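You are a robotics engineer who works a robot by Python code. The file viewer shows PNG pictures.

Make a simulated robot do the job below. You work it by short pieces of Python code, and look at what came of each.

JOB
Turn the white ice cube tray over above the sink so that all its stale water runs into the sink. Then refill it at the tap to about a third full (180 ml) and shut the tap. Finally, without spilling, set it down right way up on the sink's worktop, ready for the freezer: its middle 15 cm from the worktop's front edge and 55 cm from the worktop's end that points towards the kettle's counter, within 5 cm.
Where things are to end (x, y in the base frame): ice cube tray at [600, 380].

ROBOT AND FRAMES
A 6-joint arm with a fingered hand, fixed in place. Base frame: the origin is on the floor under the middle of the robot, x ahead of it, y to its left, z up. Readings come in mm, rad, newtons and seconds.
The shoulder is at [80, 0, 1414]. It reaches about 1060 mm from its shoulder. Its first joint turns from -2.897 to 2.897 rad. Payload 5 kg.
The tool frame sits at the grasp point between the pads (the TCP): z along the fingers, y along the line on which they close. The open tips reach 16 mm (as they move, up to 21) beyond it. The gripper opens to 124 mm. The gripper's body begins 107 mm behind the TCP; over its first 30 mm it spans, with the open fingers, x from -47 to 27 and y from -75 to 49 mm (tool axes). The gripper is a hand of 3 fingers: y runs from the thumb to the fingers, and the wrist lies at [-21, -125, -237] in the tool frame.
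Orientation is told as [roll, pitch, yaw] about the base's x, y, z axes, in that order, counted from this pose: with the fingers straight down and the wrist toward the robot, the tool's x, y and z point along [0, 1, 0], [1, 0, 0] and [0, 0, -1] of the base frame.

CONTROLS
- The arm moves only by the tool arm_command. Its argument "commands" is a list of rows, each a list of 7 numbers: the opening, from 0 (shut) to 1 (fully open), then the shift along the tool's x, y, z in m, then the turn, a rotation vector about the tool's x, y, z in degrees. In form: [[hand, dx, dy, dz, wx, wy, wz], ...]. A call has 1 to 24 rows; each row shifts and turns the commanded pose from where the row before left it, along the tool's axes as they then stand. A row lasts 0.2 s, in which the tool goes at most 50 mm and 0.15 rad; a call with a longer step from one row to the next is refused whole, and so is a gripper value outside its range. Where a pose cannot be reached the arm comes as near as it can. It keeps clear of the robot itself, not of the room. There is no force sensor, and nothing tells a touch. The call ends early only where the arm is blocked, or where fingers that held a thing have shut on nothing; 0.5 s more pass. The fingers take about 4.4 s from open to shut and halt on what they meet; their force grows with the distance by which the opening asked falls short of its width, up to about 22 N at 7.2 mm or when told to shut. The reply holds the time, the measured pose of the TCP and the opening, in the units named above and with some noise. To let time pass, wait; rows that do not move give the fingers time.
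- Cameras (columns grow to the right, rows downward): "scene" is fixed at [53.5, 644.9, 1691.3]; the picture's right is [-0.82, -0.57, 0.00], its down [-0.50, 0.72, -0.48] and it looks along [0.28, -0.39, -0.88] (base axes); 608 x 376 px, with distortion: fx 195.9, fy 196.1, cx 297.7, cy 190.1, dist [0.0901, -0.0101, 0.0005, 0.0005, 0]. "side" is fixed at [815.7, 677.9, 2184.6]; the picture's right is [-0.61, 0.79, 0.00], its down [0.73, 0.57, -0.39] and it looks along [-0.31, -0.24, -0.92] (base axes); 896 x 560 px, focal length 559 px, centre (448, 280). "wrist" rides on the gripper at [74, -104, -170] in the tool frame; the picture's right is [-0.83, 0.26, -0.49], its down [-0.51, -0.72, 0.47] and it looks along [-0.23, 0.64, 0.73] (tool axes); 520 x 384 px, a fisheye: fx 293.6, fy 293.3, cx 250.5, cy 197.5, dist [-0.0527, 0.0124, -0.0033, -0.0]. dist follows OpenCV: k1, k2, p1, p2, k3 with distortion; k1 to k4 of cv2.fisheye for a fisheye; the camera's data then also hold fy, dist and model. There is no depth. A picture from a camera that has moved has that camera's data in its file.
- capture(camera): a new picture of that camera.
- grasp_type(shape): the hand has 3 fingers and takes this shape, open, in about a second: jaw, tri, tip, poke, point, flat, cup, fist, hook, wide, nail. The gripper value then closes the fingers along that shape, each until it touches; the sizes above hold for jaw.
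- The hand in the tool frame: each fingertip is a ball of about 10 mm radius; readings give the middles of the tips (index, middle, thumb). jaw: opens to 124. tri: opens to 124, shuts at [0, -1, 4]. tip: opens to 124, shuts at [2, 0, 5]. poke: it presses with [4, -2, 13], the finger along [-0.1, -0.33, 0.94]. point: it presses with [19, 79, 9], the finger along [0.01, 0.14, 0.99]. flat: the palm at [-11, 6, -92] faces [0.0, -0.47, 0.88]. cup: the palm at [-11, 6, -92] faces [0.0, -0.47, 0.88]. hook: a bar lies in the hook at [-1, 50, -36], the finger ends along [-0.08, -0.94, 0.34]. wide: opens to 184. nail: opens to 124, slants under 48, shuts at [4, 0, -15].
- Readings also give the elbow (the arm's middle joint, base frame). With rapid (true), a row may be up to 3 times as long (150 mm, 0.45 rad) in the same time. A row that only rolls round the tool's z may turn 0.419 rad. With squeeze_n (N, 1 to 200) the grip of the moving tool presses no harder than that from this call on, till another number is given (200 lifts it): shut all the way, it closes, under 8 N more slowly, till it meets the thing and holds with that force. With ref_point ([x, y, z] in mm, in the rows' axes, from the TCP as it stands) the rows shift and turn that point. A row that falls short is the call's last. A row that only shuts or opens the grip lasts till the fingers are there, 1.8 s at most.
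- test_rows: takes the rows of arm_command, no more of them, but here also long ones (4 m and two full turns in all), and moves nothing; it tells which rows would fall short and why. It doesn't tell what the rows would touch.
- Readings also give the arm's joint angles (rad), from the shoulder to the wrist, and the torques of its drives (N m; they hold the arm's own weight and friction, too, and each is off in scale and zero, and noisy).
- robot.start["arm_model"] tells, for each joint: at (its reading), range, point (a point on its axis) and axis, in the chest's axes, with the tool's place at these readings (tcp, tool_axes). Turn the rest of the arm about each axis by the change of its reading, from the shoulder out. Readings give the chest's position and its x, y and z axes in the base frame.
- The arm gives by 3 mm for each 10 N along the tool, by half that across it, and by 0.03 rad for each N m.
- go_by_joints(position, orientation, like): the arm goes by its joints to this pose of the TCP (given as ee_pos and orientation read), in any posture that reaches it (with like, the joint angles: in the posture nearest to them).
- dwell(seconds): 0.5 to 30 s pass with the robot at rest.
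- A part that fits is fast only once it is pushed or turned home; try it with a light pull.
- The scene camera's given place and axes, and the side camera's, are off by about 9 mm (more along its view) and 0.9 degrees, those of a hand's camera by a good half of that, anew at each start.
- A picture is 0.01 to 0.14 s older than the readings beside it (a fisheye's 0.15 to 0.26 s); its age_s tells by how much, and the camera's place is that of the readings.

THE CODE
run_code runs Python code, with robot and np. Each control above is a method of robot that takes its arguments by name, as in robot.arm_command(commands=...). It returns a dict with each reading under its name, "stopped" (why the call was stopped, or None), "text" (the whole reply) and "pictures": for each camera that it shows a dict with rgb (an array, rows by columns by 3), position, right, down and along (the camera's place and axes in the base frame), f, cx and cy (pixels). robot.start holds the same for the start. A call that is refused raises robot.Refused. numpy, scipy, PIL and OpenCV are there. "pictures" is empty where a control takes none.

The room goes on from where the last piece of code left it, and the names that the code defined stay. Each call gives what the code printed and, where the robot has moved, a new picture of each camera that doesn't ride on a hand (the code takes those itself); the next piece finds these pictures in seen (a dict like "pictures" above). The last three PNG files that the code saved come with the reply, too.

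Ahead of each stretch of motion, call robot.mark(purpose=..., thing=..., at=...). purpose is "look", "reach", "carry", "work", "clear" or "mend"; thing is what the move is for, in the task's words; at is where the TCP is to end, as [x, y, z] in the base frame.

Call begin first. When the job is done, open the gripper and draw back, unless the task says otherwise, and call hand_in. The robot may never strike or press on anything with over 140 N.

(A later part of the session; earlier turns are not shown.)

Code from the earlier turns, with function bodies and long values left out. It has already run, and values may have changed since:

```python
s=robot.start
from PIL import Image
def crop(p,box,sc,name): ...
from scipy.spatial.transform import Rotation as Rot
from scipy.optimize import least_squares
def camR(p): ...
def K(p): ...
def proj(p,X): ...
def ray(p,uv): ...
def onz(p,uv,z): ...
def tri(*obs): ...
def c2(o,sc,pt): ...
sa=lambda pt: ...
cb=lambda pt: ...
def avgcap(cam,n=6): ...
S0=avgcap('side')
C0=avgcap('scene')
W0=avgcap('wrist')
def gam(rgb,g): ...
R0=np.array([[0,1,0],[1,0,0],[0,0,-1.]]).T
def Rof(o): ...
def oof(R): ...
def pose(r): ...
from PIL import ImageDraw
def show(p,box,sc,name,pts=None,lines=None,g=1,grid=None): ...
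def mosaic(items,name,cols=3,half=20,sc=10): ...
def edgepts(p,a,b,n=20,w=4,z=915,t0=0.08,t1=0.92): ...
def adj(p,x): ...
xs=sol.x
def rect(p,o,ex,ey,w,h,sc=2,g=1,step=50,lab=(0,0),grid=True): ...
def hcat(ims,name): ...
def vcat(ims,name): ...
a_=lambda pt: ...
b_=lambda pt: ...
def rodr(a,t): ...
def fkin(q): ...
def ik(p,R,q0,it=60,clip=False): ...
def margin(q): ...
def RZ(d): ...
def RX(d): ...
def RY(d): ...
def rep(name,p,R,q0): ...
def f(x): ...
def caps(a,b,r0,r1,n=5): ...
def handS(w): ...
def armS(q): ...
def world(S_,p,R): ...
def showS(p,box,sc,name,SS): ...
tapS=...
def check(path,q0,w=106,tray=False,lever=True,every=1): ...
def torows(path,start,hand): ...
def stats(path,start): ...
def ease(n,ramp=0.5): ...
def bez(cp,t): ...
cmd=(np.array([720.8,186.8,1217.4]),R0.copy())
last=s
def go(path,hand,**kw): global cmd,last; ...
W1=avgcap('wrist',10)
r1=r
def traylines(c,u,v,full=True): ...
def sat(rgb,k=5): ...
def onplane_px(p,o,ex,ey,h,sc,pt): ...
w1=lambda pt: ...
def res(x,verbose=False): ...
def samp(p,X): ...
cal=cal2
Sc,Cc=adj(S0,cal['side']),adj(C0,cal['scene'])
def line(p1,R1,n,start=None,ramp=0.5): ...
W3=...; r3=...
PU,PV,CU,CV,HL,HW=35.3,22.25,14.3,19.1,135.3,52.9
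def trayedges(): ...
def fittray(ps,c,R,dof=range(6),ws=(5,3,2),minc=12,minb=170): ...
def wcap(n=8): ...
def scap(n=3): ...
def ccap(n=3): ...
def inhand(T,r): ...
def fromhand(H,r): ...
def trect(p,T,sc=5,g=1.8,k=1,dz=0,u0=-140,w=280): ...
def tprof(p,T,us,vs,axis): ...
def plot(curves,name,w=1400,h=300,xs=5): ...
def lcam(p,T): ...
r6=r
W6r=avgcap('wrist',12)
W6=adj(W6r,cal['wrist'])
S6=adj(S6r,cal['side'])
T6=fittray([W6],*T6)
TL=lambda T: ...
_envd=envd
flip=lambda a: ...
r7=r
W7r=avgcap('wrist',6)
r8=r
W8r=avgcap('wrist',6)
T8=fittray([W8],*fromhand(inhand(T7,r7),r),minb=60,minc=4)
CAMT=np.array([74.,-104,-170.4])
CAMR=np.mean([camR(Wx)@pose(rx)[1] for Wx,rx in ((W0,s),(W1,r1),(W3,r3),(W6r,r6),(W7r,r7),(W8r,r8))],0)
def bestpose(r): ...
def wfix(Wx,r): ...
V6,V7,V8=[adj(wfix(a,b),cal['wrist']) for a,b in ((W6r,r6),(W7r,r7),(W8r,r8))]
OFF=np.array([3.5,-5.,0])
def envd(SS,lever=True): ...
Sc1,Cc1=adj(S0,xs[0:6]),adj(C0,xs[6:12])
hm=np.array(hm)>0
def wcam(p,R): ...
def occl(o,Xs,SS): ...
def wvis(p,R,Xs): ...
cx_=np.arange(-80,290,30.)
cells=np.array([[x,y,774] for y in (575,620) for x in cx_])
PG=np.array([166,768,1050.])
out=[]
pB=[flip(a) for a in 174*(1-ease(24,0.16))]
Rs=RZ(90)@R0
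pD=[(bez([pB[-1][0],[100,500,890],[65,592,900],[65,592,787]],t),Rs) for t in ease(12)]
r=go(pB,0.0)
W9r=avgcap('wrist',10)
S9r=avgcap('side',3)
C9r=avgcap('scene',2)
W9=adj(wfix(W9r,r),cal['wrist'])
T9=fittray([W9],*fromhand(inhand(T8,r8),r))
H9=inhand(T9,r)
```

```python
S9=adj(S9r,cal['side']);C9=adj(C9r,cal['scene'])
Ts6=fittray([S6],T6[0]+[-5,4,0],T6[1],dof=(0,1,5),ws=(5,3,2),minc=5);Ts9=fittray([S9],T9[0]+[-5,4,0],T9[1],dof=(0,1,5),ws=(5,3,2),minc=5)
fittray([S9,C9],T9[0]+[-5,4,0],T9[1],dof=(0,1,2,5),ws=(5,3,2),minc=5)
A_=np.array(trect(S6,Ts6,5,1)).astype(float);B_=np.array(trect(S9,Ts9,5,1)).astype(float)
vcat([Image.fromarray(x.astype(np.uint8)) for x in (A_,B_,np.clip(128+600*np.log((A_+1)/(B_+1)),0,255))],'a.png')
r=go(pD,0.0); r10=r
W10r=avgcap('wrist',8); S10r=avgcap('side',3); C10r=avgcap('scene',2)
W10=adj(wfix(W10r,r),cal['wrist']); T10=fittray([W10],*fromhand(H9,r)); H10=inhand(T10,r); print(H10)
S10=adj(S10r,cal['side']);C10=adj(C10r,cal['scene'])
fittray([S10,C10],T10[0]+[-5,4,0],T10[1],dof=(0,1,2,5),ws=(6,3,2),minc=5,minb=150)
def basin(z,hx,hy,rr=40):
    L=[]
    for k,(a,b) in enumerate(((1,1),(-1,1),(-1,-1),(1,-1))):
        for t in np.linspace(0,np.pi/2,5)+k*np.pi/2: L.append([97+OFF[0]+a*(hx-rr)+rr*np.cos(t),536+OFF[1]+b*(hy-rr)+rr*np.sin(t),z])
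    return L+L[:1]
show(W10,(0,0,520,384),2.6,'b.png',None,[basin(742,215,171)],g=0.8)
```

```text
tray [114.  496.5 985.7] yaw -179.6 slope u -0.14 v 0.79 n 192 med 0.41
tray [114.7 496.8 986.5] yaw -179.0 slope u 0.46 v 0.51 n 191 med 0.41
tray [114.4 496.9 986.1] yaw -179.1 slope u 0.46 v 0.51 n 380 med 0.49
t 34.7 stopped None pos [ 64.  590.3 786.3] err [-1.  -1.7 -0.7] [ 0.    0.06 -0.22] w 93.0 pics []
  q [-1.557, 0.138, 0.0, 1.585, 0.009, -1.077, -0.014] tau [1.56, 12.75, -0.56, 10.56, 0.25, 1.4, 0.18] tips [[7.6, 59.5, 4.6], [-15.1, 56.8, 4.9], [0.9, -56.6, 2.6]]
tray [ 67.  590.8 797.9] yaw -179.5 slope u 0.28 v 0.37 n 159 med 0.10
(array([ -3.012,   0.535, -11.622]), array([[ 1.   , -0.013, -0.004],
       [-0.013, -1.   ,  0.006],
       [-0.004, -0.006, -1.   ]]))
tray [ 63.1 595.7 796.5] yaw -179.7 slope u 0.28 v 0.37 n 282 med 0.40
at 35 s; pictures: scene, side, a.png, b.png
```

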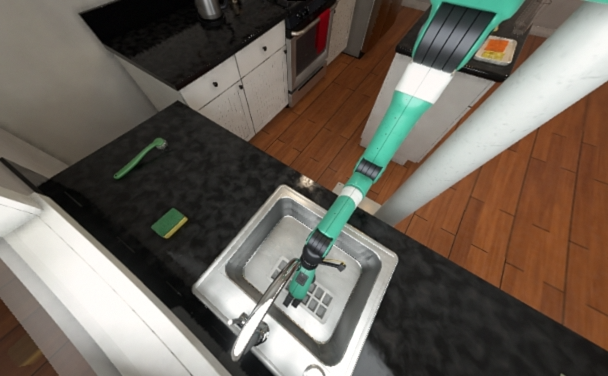

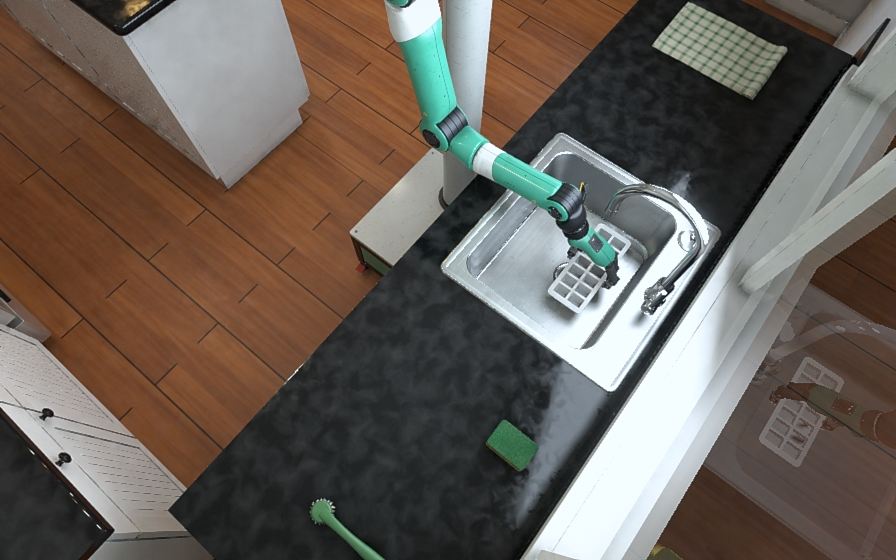

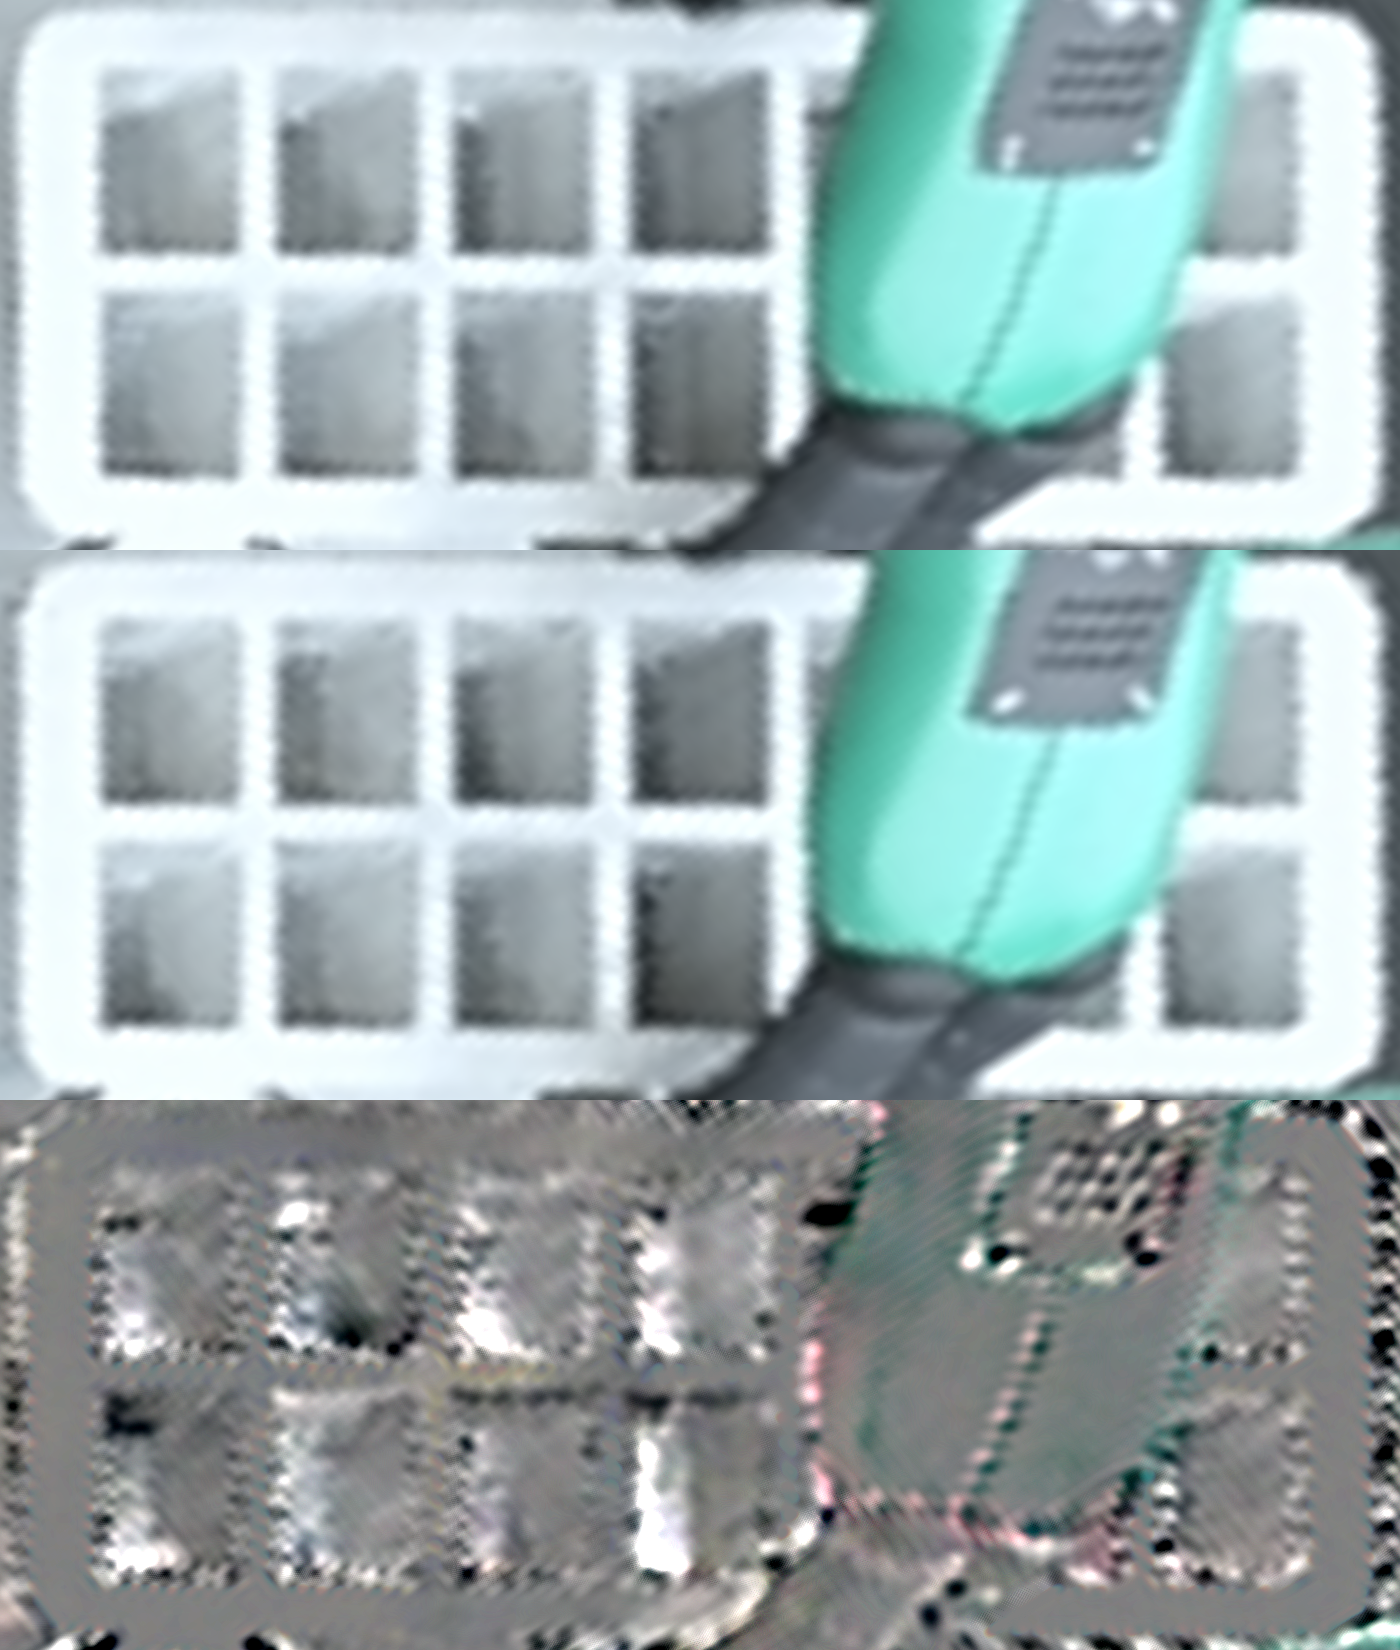

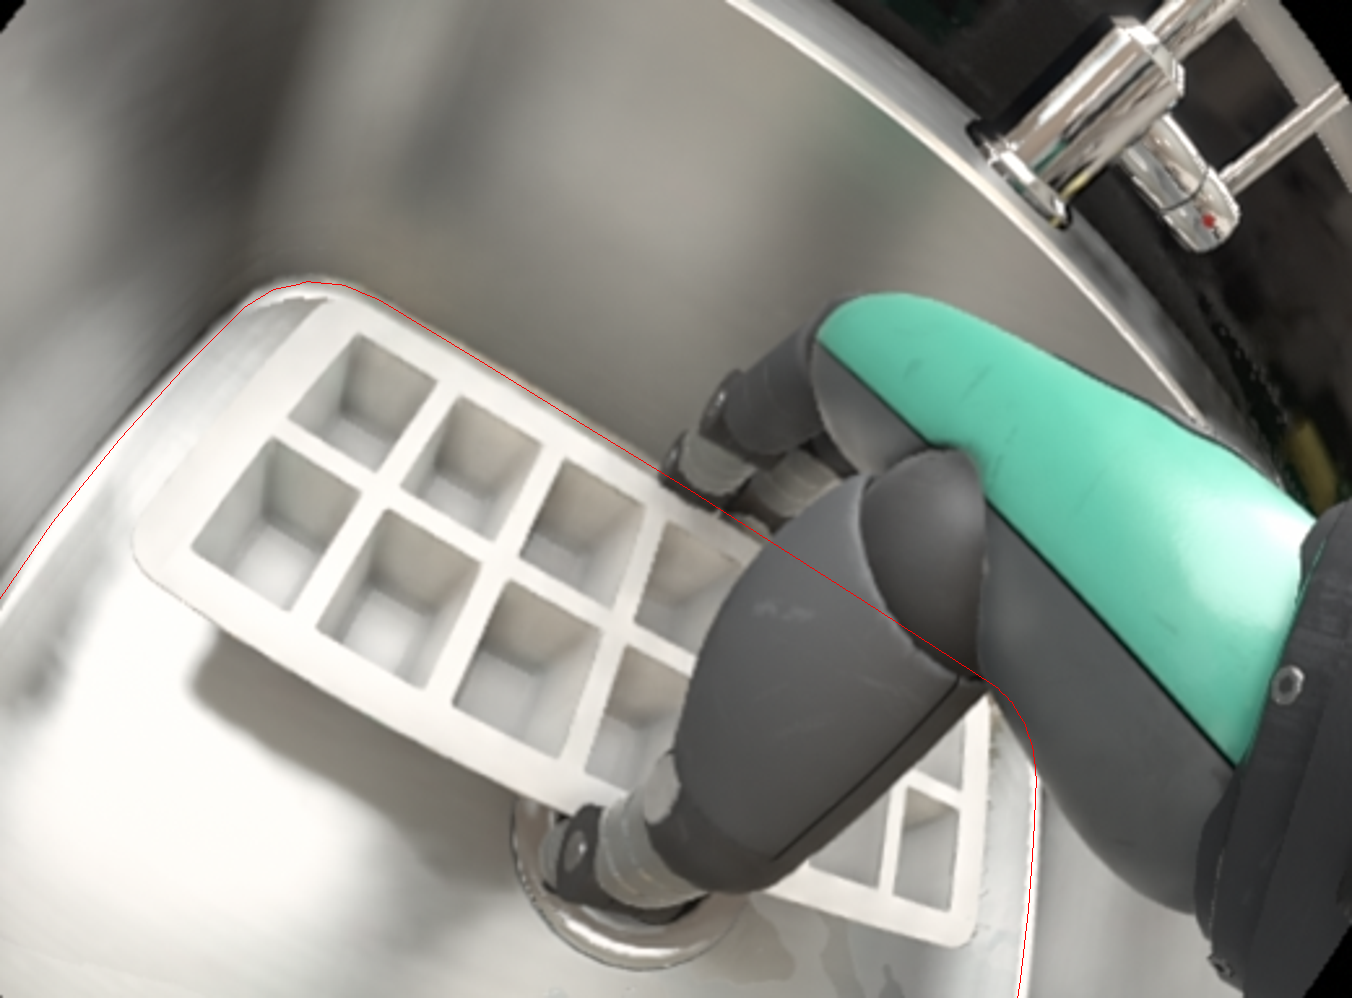

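```python
pts=[(517,800),(511,835),(519,877),(545,920),(585,955),(640,969),(690,958),(722,937)]
for z in (736,739,742,745,748):
    Q=np.array([onz(W10,c2((0,0),2.6,p_),z) for p_ in pts])[:,:2]
    so=least_squares(lambda x:np.linalg.norm(Q-x[:2],axis=1)-x[2],[100,560,44]); print(z,so.x)
hcat([rect(p,np.array((40,500,743))+o,(1,0,0),(0,1,0),120,120,4,step=20,lab=(40,500)) for p,o in ((W10,0),(Sc,np.array([-4,4.9,-1.4])),(Cc,np.array([-4,4.9,-1.4])))],'a.png')
rect(W10,(70,768,900),(1,0,0),(0,0,1),130,170,6,g=0.8,step=20,lab=(70,900)).save('b.png')
```

```text
736 [102.472 560.73   46.157]
739 [101.056 559.738  45.539]
742 [ 99.64  558.745  44.921]
745 [ 98.224 557.753  44.303]
748 [ 96.808 556.76   43.685]
at 35 s; pictures: a.png, b.png
```

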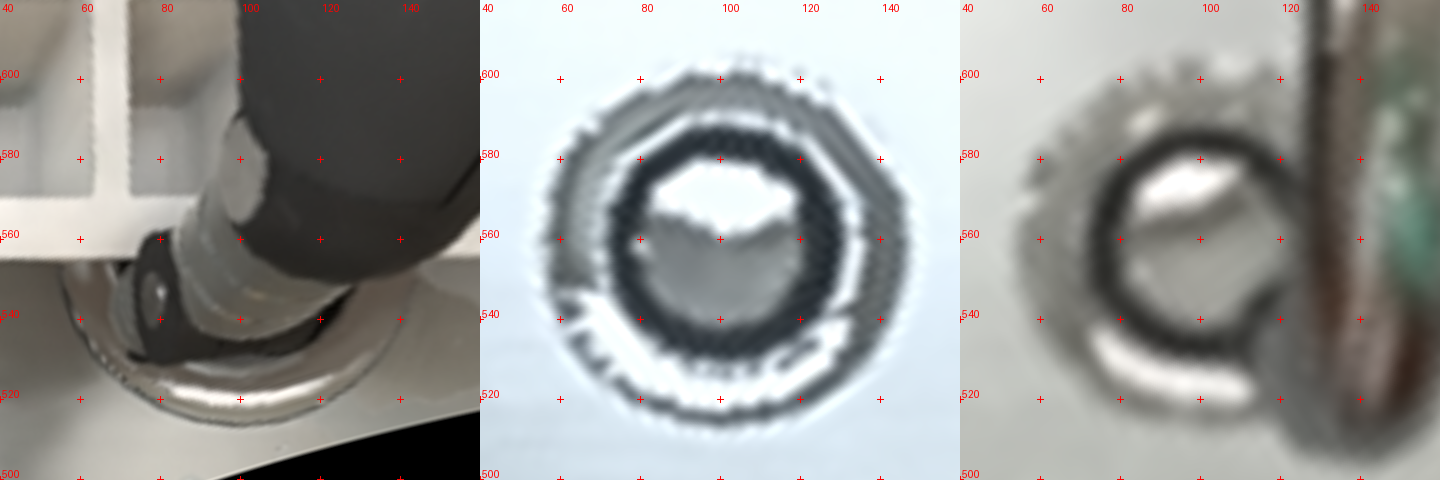

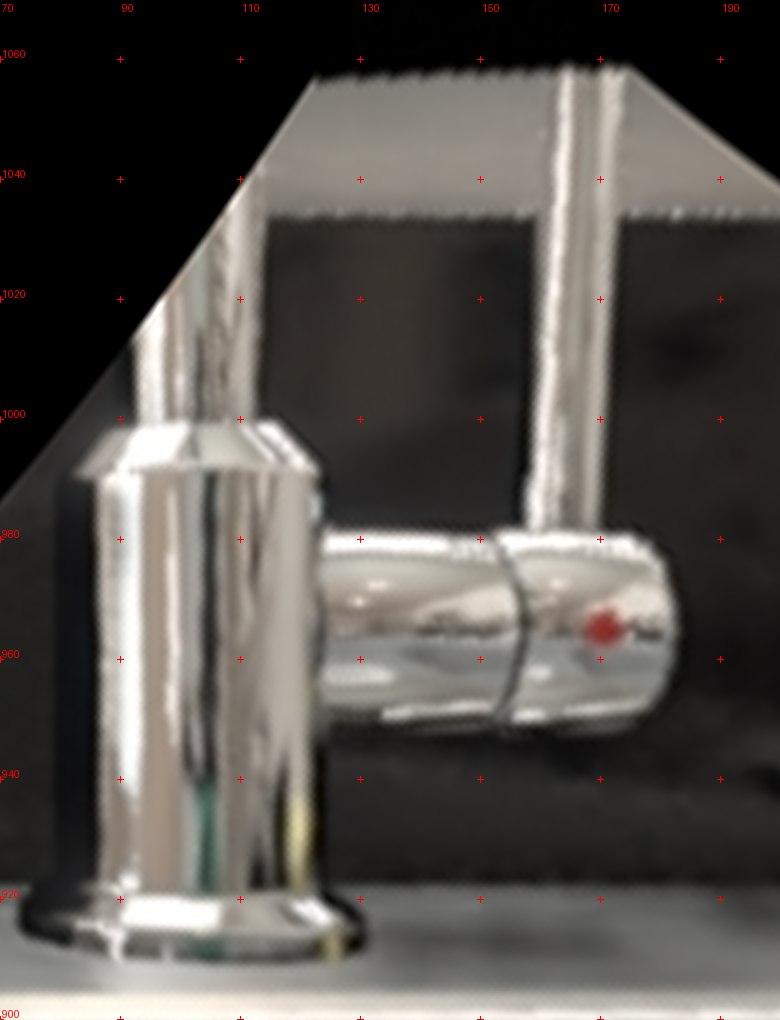

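```python
robot.mark(purpose='carry',thing='ice cube tray',at=[65,592,762])
r=go(line([65,592,762],Rs,6),0.0); r11=r
W11r=avgcap('wrist',6); W11=adj(wfix(W11r,r),cal['wrist']); T11=fittray([W11],*fromhand(H10,r)); print(lcam(W10,T10),lcam(W11,T11),bestpose(r)[0])
```

```text
t 36.3 stopped None pos [ 65.2 591.5 762. ] err [ 0.2 -0.5  0. ] [ 0.11  0.06 -0.22] w 93.0 pics []
  q [-1.559, 0.14, 0.0, 1.517, 0.007, -1.009, -0.012] tau [2.23, 11.76, -1.15, 10.3, 0.43, 1.1, 0.16] tips [[7.6, 59.5, 4.6], [-15.1, 56.8, 4.9], [0.9, -56.6, 2.6]]
tray [ 66.9 592.3 773.7] yaw -179.5 slope u 0.00 v 0.33 n 163 med 0.10
[ 72.109 104.584 161.13 ] [ 71.395 104.795 161.285] [ 64.785 592.037 762.673]
at 36 s; pictures: scene, side
```

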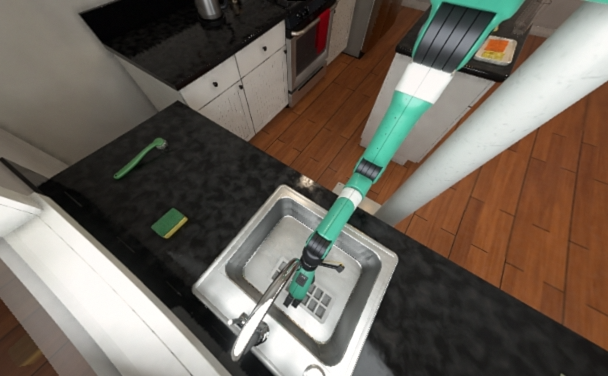

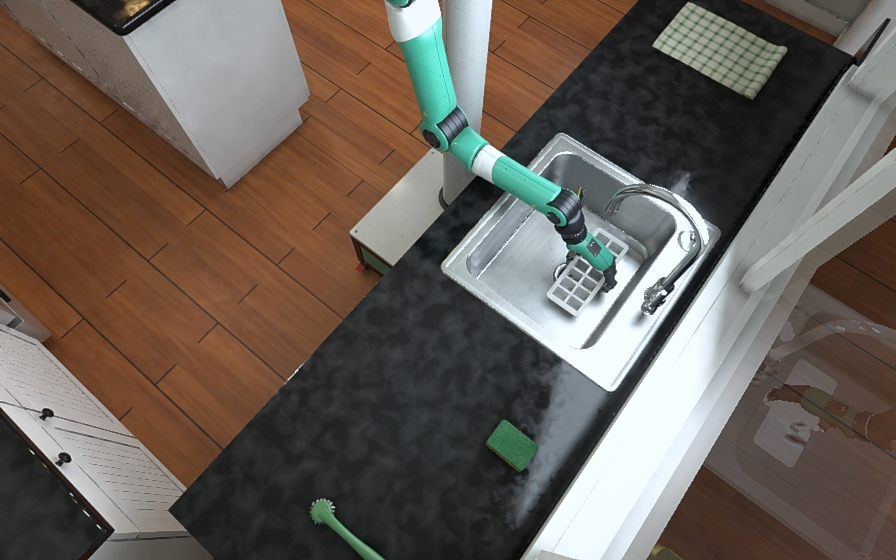

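```python
RL=RZ(180)@R0@RX(-16)@RY(-30); GP=np.array([-3.5,0,4.])
PG=np.array([166.3,767,1048.]); pL=PG-RL@GP; print(RL,pL)
pre=pL-45*RL[:,2]-np.array([6,0,0])
def slerp(Ra,Rb,t): return Rot.from_rotvec(Rot.from_matrix(Rb@Ra.T).as_rotvec()*t).as_matrix()@Ra
sm=lambda t:np.clip(t,0,1)**2*(3-2*np.clip(t,0,1))
tt=ease(22,0.35); uu=np.r_[np.zeros(4),ease(18,0.35)]
pE=[(bez([cmd[0],[65,592,860],[75,592,850],[330,560,930],[230,660,1100],pre],t),slerp(Rs,RL,u)) for t,u in zip(tt,uu)]
stats(pE,cmd); qE=check(pE,last['joint angles'],124)
check([(pre,RL),(pL,RL)],qE,40,lever=True)
for d in ([20,0,-3],[35,0,-8],[0,-25,-4],[0,-45,-12]): check([(pL+d,RL)],qE,8,lever=False)
cellsT=np.array([T11[0]+i*PU*T11[1][:,0]+j*PV*T11[1][:,1] for j in (1,-1) for i in range(-3,4)])
for d in ([0,0,0],[20,0,-3],[35,0,-8],[0,-25,-4],[0,-45,-12]): print(d,wvis(pL+d,RL,cellsT)[0]*1, proj(wcam(pL+d,RL),cellsT[[0,6,7,13]]).round().tolist())
```

```text
[[-0.138 -0.961 -0.239]
 [-0.866  0.     0.5  ]
 [-0.481  0.276 -0.832]] [ 166.772  761.969 1049.648]
n 22 max step 34.3 mm 0.128 rad; max hor acc 227 ver 191 mm/s2
0 [ 65. 592. 763.] [-1.56  0.14  1.52  0.01 -1.01 -0.02] e0.000 m1.00 dq0.00 hand [  6.  89. 156.] arm [ 27. 101. 323.] 
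1 [ 65. 592. 768.] [-1.56  0.14  1.53  0.01 -1.03 -0.02] e0.000 m0.98 dq0.01 hand [ 11.  85. 156.] arm [ 28.  98. 322.] 
2 [ 65. 592. 778.] [-1.56  0.14  1.56  0.01 -1.05 -0.02] e0.000 m0.95 dq0.03 hand [ 21.  78. 156.] arm [ 31.  91. 319.] 
3 [ 66. 592. 792.] [-1.55  0.14  1.59  0.01 -1.09 -0.02] e0.000 m0.92 dq0.04 hand [ 27.  70. 156.] arm [ 36.  82. 317.] 
4 [ 69. 592. 808.] [-1.55  0.14  1.63  0.02 -1.13 -0.03] e0.000 m0.88 dq0.04 hand [ 29.  61. 156.] arm [ 41.  74. 315.] 
5 [ 77. 591. 824.] [-1.53  0.14  1.68  0.05 -1.16 -0.08] e0.000 m0.85 dq0.05 hand [ 31.  56. 157.] arm [ 46.  69. 316.] 
6 [ 90. 590. 841.] [-1.49  0.14  1.72  0.1  -1.18 -0.18] e0.000 m0.82 dq0.10 hand [ 33.  53. 158.] arm [ 51.  69. 319.] 
7 [109. 590. 858.] [-1.43  0.14  1.75  0.19 -1.2  -0.32] e0.000 m0.80 dq0.14 hand [ 36.  57. 159.] arm [ 55.  78. 324.] 
8 [132. 591. 876.] [-1.35  0.15  1.78  0.3  -1.23 -0.49] e0.000 m0.77 dq0.17 hand [ 39.  65. 160.] arm [ 61.  96. 329.] 
9 [156. 593. 897.] [-1.27  0.18  1.78  0.43 -1.28 -0.68] e0.000 m0.72 dq0.18 hand [ 40.  75. 161.] arm [ 66. 120. 331.] 
10 [180. 597. 920.] [-1.2   0.22  1.77  0.55 -1.35 -0.85] e0.000 m0.66 dq0.17 hand [ 41.  72. 160.] arm [ 72. 147. 329.] 
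11 [201. 605. 946.] [-1.14  0.28  1.74  0.65 -1.42 -0.99] e0.000 m0.59 dq0.14 hand [ 53.  68. 156.] arm [ 80. 171. 323.] 
12 [217. 616. 975.] [-1.1   0.36  1.7   0.75 -1.49 -1.11] e0.000 m0.51 dq0.12 hand [ 69.  67. 148.] arm [ 89. 192. 312.] 
13 [ 225.  631. 1004.] [-1.07  0.44  1.64  0.82 -1.56 -1.21] e0.000 m0.45 dq0.10 hand [ 76.  65. 132.] arm [ 98. 203. 298.] 
14 [ 226.  650. 1032.] [-1.07  0.52  1.57  0.89 -1.61 -1.31] e0.000 m0.40 dq0.09 hand [ 96.  51. 116.] arm [115. 205. 280.] 
15 [ 218.  671. 1056.] [-1.09  0.6   1.48  0.94 -1.64 -1.4 ] e0.000 m0.37 dq0.09 hand [119.  39.  97.] arm [136. 198. 259.] 
16 [ 206.  692. 1074.] [-1.11  0.68  1.39  0.99 -1.66 -1.5 ] e0.000 m0.35 dq0.10 hand [132.  40.  82.] arm [157. 186. 237.] 
17 [ 193.  711. 1083.] [-1.13  0.74  1.29  1.02 -1.67 -1.61] e0.000 m0.33 dq0.10 hand [136.  20.  70.] arm [176. 175. 216.] 
18 [ 182.  725. 1087.] [-1.15  0.79  1.2   1.04 -1.68 -1.7 ] e0.000 m0.33 dq0.09 hand [140.   5.  62.] arm [191. 166. 199.] 
19 [ 175.  734. 1088.] [-1.16  0.82  1.13  1.05 -1.68 -1.76] e0.000 m0.32 dq0.07 hand [141.  -3.  57.] arm [198. 159. 186.] 
20 [ 172.  739. 1087.] [-1.17  0.84  1.1   1.05 -1.68 -1.8 ] e0.000 m0.32 dq0.04 hand [140.  -7.  55.] arm [204. 156. 180.] 
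21 [ 172.  739. 1087.] [-1.17  0.84  1.09  1.05 -1.69 -1.81] e0.000 m0.32 dq0.01 hand [140.  -7.  54.] arm [205. 156. 179.] 
0 [ 172.  739. 1087.] [-1.17  0.84  1.09  1.05 -1.69 -1.81] e0.000 m0.32 dq0.00 hand [152.  16.  54.] arm [205. 156. 179.] 
1 [ 167.  762. 1050.] [-1.19  0.88  0.91  1.04 -1.6  -1.92] e0.000 m0.41 dq0.18 hand [114.   0.  40.] arm [216. 144. 140.] 
0 [ 187.  762. 1047.] [-1.16  0.91  0.85  1.05 -1.6  -1.96] e0.000 m0.40 dq0.24 hand [116.  27.  41.] arm [225. 158. 138.] 
0 [ 202.  762. 1042.] [-1.14  0.93  0.79  1.05 -1.6  -2.  ] e0.000 m0.41 dq0.30 hand [111.  42.  43.] arm [227. 168. 136.] 
0 [ 167.  737. 1046.] [-1.17  0.8   1.05  1.05 -1.64 -1.87] e0.000 m0.36 dq0.07 hand [115.  18.  66.] arm [191. 151. 160.] 
0 [ 167.  717. 1038.] [-1.16  0.74  1.14  1.05 -1.67 -1.85] e0.000 m0.34 dq0.10 hand [107.  34.  87.] arm [174. 157. 175.] 
[0, 0, 0] [0 0 0 0 1 1 1 0 0 0 1 1 1 1] [[-47.0, 210.0], [38.0, 118.0], [-23.0, 236.0], [54.0, 138.0]]
[20, 0, -3] [0 0 0 0 1 1 1 0 0 1 1 1 1 1] [[-38.0, 197.0], [46.0, 111.0], [-15.0, 223.0], [61.0, 131.0]]
[35, 0, -8] [0 0 0 1 1 1 1 0 0 1 1 1 1 1] [[-30.0, 188.0], [52.0, 106.0], [-8.0, 213.0], [67.0, 125.0]]
[0, -25, -4] [0 0 0 1 1 1 1 0 0 1 1 1 1 1] [[-33.0, 224.0], [48.0, 128.0], [-9.0, 249.0], [64.0, 148.0]]
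[0, -45, -12] [0 0 0 1 1 1 1 0 1 1 1 1 1 1] [[-21.0, 234.0], [58.0, 134.0], [4.0, 259.0], [74.0, 155.0]]
at 36 s; pictures: none, as the robot has not moved
```

```python
robot.mark(purpose='clear',thing='ice cube tray',at=[65,592,762])
r=go([cmd],1.0); r12=r
W12r=avgcap('wrist',10); W12=adj(wfix(W12r,r),cal['wrist']); T12=fittray([W12],*T11)
if r['width']>120 and abs(T12[0][1]-592)<3.5:
    robot.mark(purpose='reach',thing='tap',at=pL.round().tolist())
    r=go(pE,[1.0]*4+[0.28]*18); r13=r
    W13r=avgcap('wrist',10); W13=adj(wfix(W13r,r),cal['wrist']); S13=scap(); C13=ccap()
    T13=fittray([W13],*T12,dof=(0,1,5),minc=6,minb=130)
    pin=[[161,767,962],[167.5,767,1068]]
    show(W13,(0,0,520,384),2.6,'a.png',pin)
    show(W13,(0,70,130,230),8,'b.png',None)
```

```text
t 38.1 stopped None pos [ 65.3 591.3 761.7] err [ 0.3 -0.7 -0.3] [ 0.    0.06 -0.22] w 116.8 pics []
  q [-1.557, 0.14, 0.0, 1.517, 0.007, -1.009, -0.014] tau [0.9, 12.19, -1.03, 10.25, 0.42, 1.07, 0.15] tips [[8.4, 71.0, 3.3], [-15.7, 72.4, 4.3], [-0.4, -72.7, 2.0]]
tray [ 67.6 587.2 773.6] yaw -179.6 slope u -0.04 v 0.07 n 167 med 0.10
at 40 s; pictures: scene, side
```

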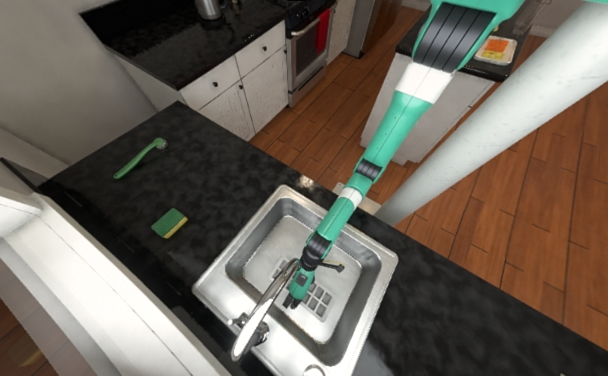

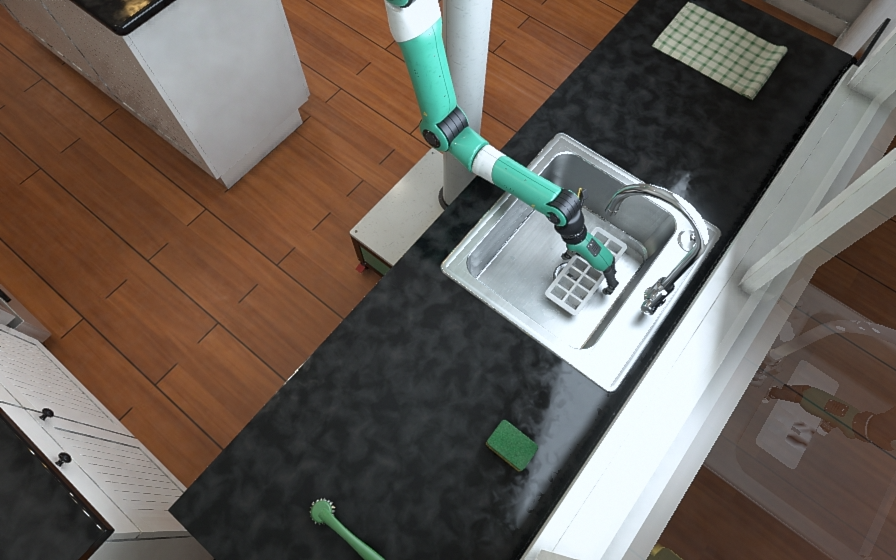

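```python
pE=[(bez([cmd[0],[65,577,860],[75,590,850],[330,560,930],[230,660,1100],pre],t),slerp(Rs,RL,u)) for t,u in zip(tt,uu)]
stats(pE,cmd); print([p.round(1) for p,_ in pE[:5]])
robot.mark(purpose='reach',thing='tap',at=pL.round().tolist())
r=go(pE,[1.0]*4+[0.28]*18); r13=r
W13r=avgcap('wrist',10); W13=adj(wfix(W13r,r),cal['wrist']); S13=scap(); C13=ccap()
T13=fittray([W13],*T12,dof=(0,1,5),minc=6,minb=130)
pin=[[161,767,962],[167.5,767,1068]]
show(W13,(0,0,520,384),2.6,'a.png',pin)
show(W13,(0,70,130,230),8,'b.png',None)
```

```text
n 22 max step 34.5 mm 0.128 rad; max hor acc 225 ver 191 mm/s2
[array([ 65. , 591.8, 763. ]), array([ 65. , 591.1, 768.2]), array([ 65.2, 589.7, 778.1]), array([ 66.2, 587.9, 791.8]), array([ 69.4, 586.1, 807.6])]
t 44.4 stopped None pos [ 171.7  740.1 1087.1] err [ 0.2  0.6 -0. ] [-0.09 -0.07  0.06] w 34.6 pics []
  q [-1.169, 0.846, 0.0, 1.084, 1.054, -1.686, -1.808] tau [1.03, 21.4, -1.4, 9.33, 2.26, 0.43, 0.38] tips [[10.0, 27.2, 5.3], [-14.9, 27.6, 5.2], [-0.3, -29.0, 3.5]]
tray [ 72.6 587.9 773.6] yaw -179.3 slope u -0.04 v 0.07 n 143 med 0.58
at 44 s; pictures: scene, side, a.png, b.png
```

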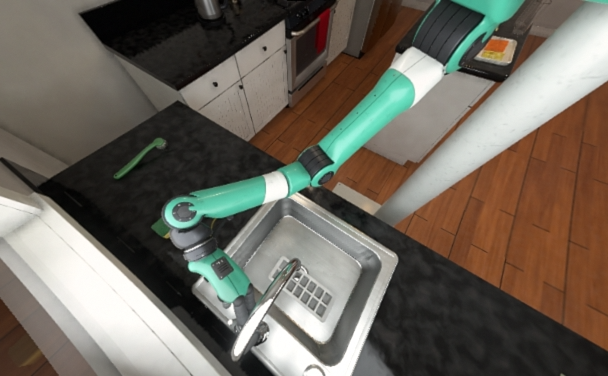

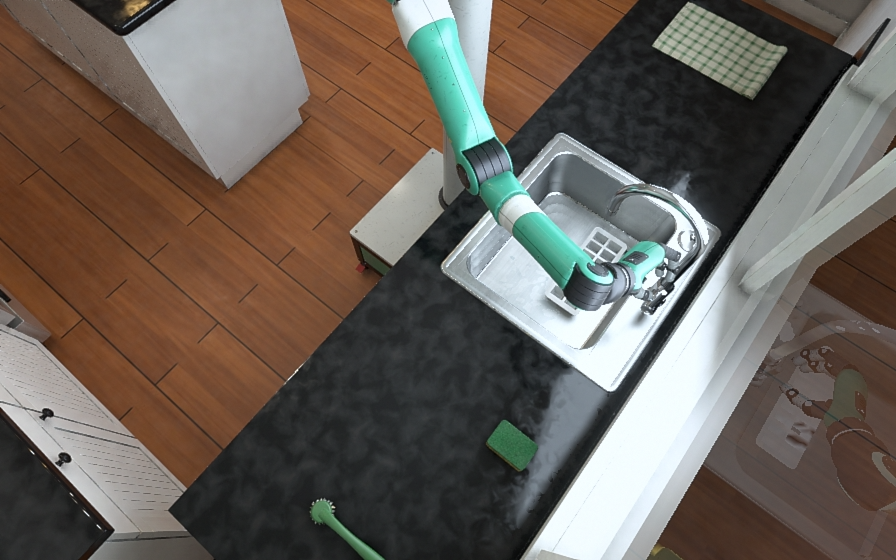

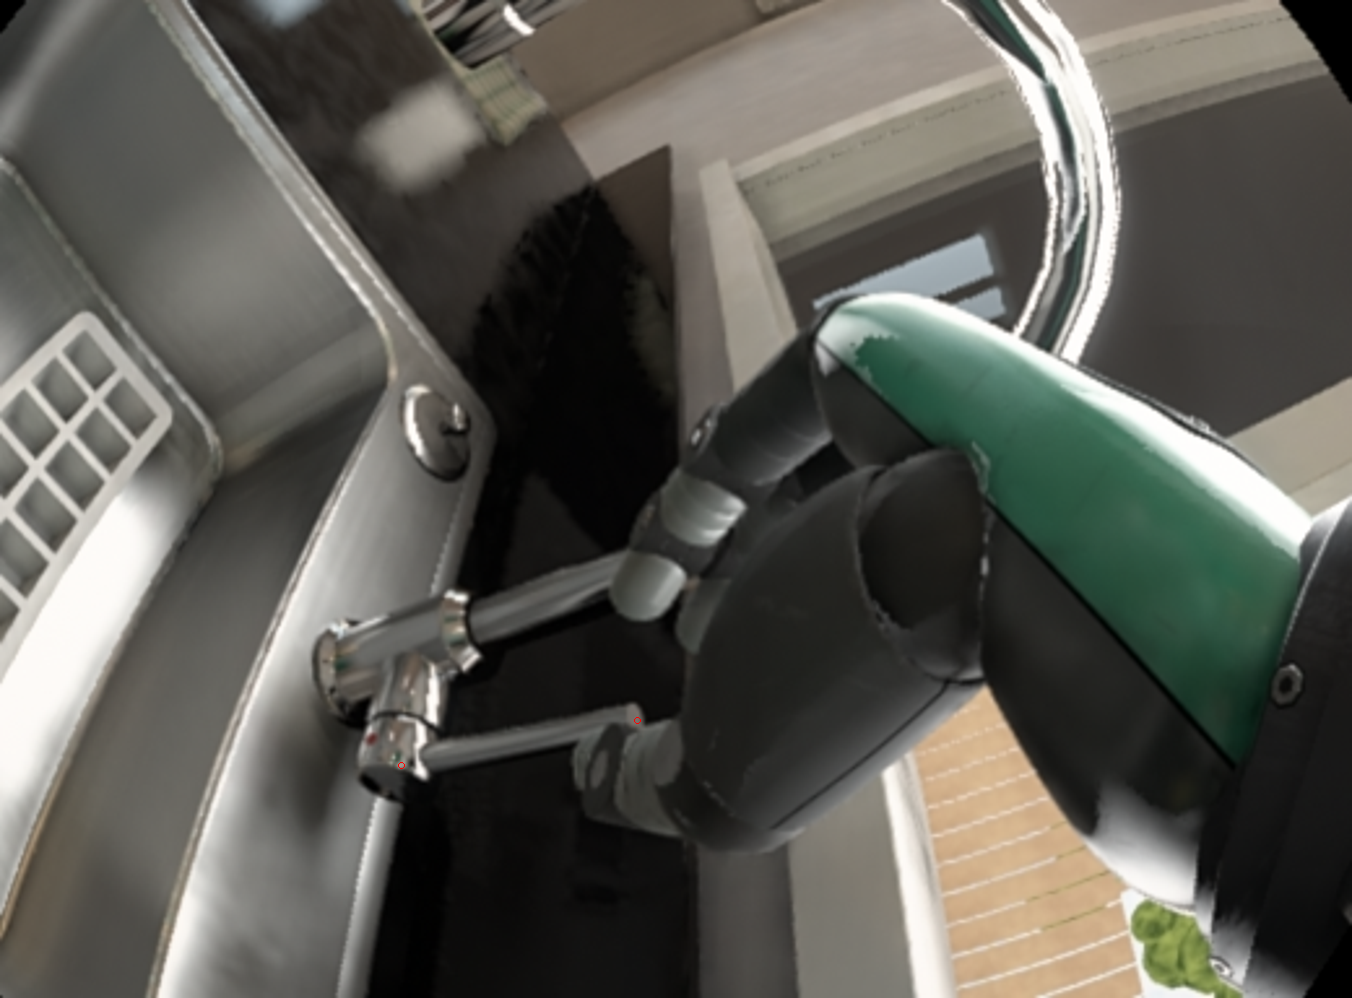

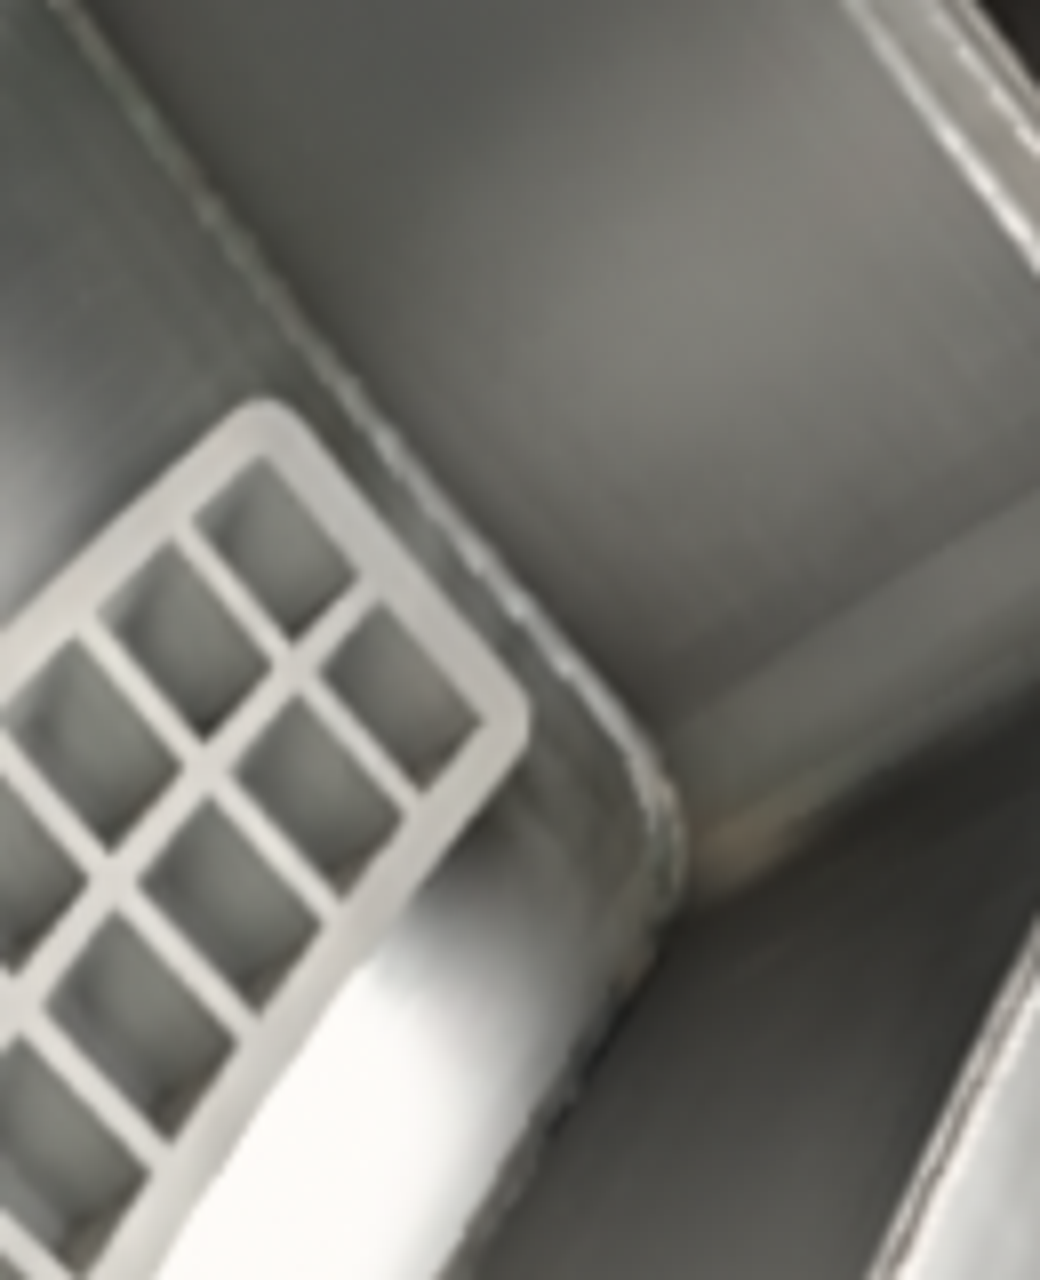

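```python
def pp(p,x,y,z): return (p,proj(p,[x,y,z])[0])
hcat([rect(W13,(110,767,930),(1,0,0),(0,0,1),100,160,6,g=0.7,step=20,lab=(110,930)),rect(W13,(100.5,530,1080),(0,1,0),(0,0,1),100,80,6,g=0.7,step=20,lab=(530,1080))],'a.png')
print('top',tri(pp(V6,165.3,766,1070),pp(V7,168.6,766,1067.5),pp(V8,165.5,766,1065),(W13,c2((0,0),2.6,(637,719)))))
print('dot',tri(pp(V6,161,766,956),pp(V7,154,766,956.5),pp(W10,170.7,768,965),(W13,c2((0,0),2.6,(371,737)))))
print(tri(pp(W10,170.7,768,965),(W13,c2((0,0),2.6,(371,737)))))
Ts13=fittray([S13,C13],T12[0]+[-4,5,-1.4],T12[1],dof=(0,1,5),ws=(6,3,2),minc=5,minb=150)
```

```text
top (array([ 166. ,  769. , 1067.1]), [2.3, 1.4, 2.5, 0.6])
dot (array([158.8, 749.6, 963.3]), [2.7, 1.9, 1.4, 1.6])
(array([159.3, 748.1, 963.9]), [1.0, 1.0])
tray [ 62.9 591.8 772.2] yaw -179.8 slope u -0.04 v 0.07 n 275 med 0.49
at 44 s; pictures: a.png
```

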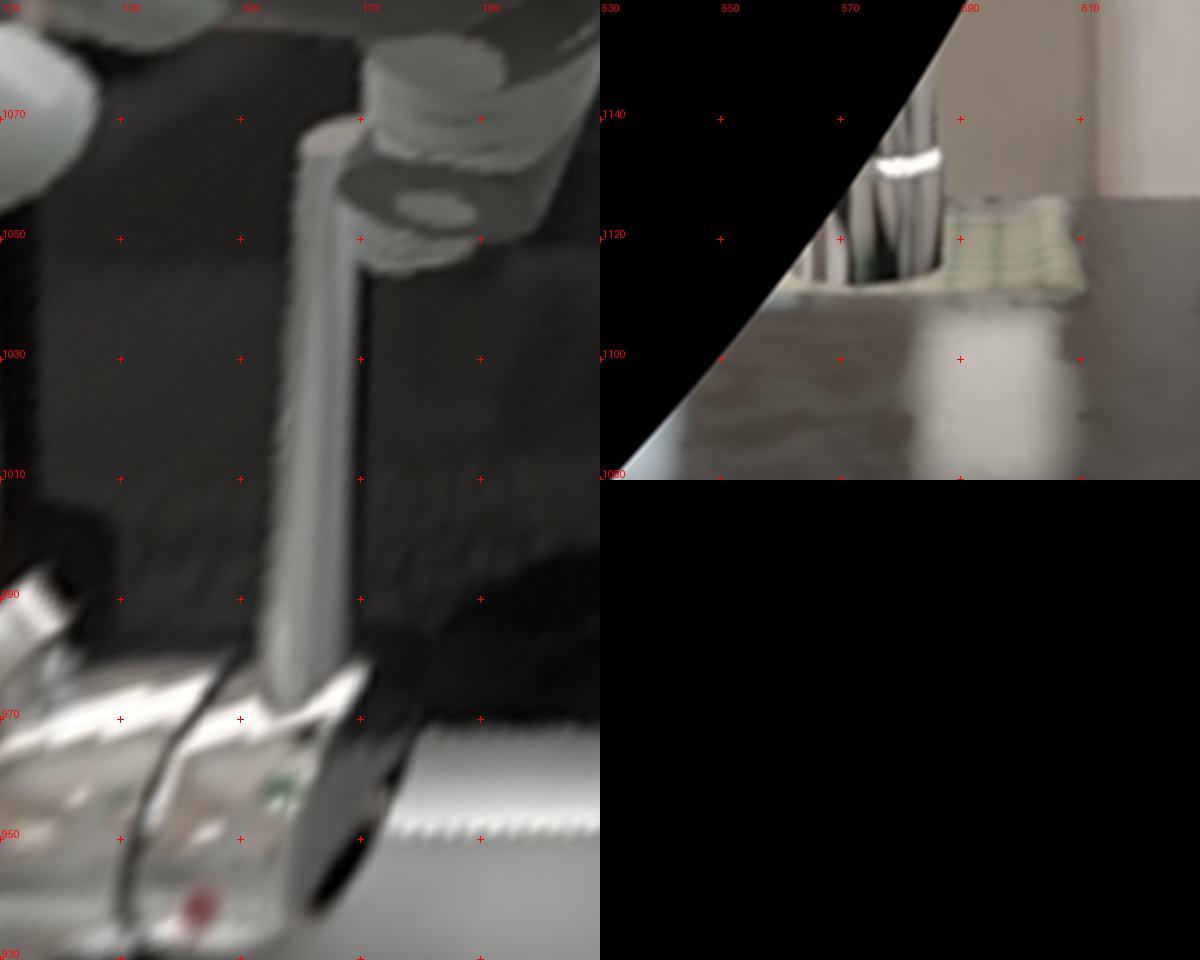

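```python
GP=np.array([-3.,1,4.]); PG=np.array([165.3,766.3,1048.]); pL=PG-RL@GP
robot.mark(purpose='reach',thing='tap',at=pL.round().tolist())
r=go(line(pL,RL,6),[0.28,0.28,0.28,0.24,0.22,0.22]); r14=r
W14=adj(wfix(avgcap('wrist',4),r),cal['wrist'])
r=go([cmd],0.0); r15=r
W15=adj(wfix(avgcap('wrist',16),r),cal['wrist']); S15=scap(4); C15=ccap(4)
pin=[[160.5,766.5,963],[166.5,766.5,1067]]
hcat([show(W14,(60,150,340,350),3,'a.png',pin,g=0.7),show(W15,(60,150,340,350),3,'a.png',pin,g=0.7)],'a.png')
hcat([show(S15,(590,220,720,330),6,'b.png'),show(C15,(205,280,285,360),8,'b.png')],'b.png')
show(W15,(0,0,520,384),2.6,'c.png',pin,g=0.8)
```

```text
t 46.0 stopped None pos [ 167.6  761.1 1050. ] err [ 0.8 -0.6  0.4] [-0.09 -0.07  0.  ] w 26.6 pics []
  q [-1.187, 0.885, 0.0, 0.908, 1.04, -1.602, -1.918] tau [1.37, 21.43, -0.76, 8.76, 2.35, 0.34, 0.22] tips [[9.5, 20.2, 4.1], [-14.4, 23.0, 4.5], [1.3, -18.2, 1.7]]
t 48.0 stopped None pos [ 168.   761.  1048.6] err [ 1.2 -0.7 -1. ] [-0.25 -0.07 -0.08] w 2.4 pics []
  q [-1.187, 0.885, 0.0, 0.906, 1.038, -1.602, -1.918] tau [1.12, 23.41, -1.39, 10.93, 3.45, 0.33, 0.26] tips [[9.0, 10.1, 4.7], [-14.6, 9.2, 5.3], [-0.4, -11.3, 3.0]]
at 48 s; pictures: scene, side, a.png, b.png, c.png
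```

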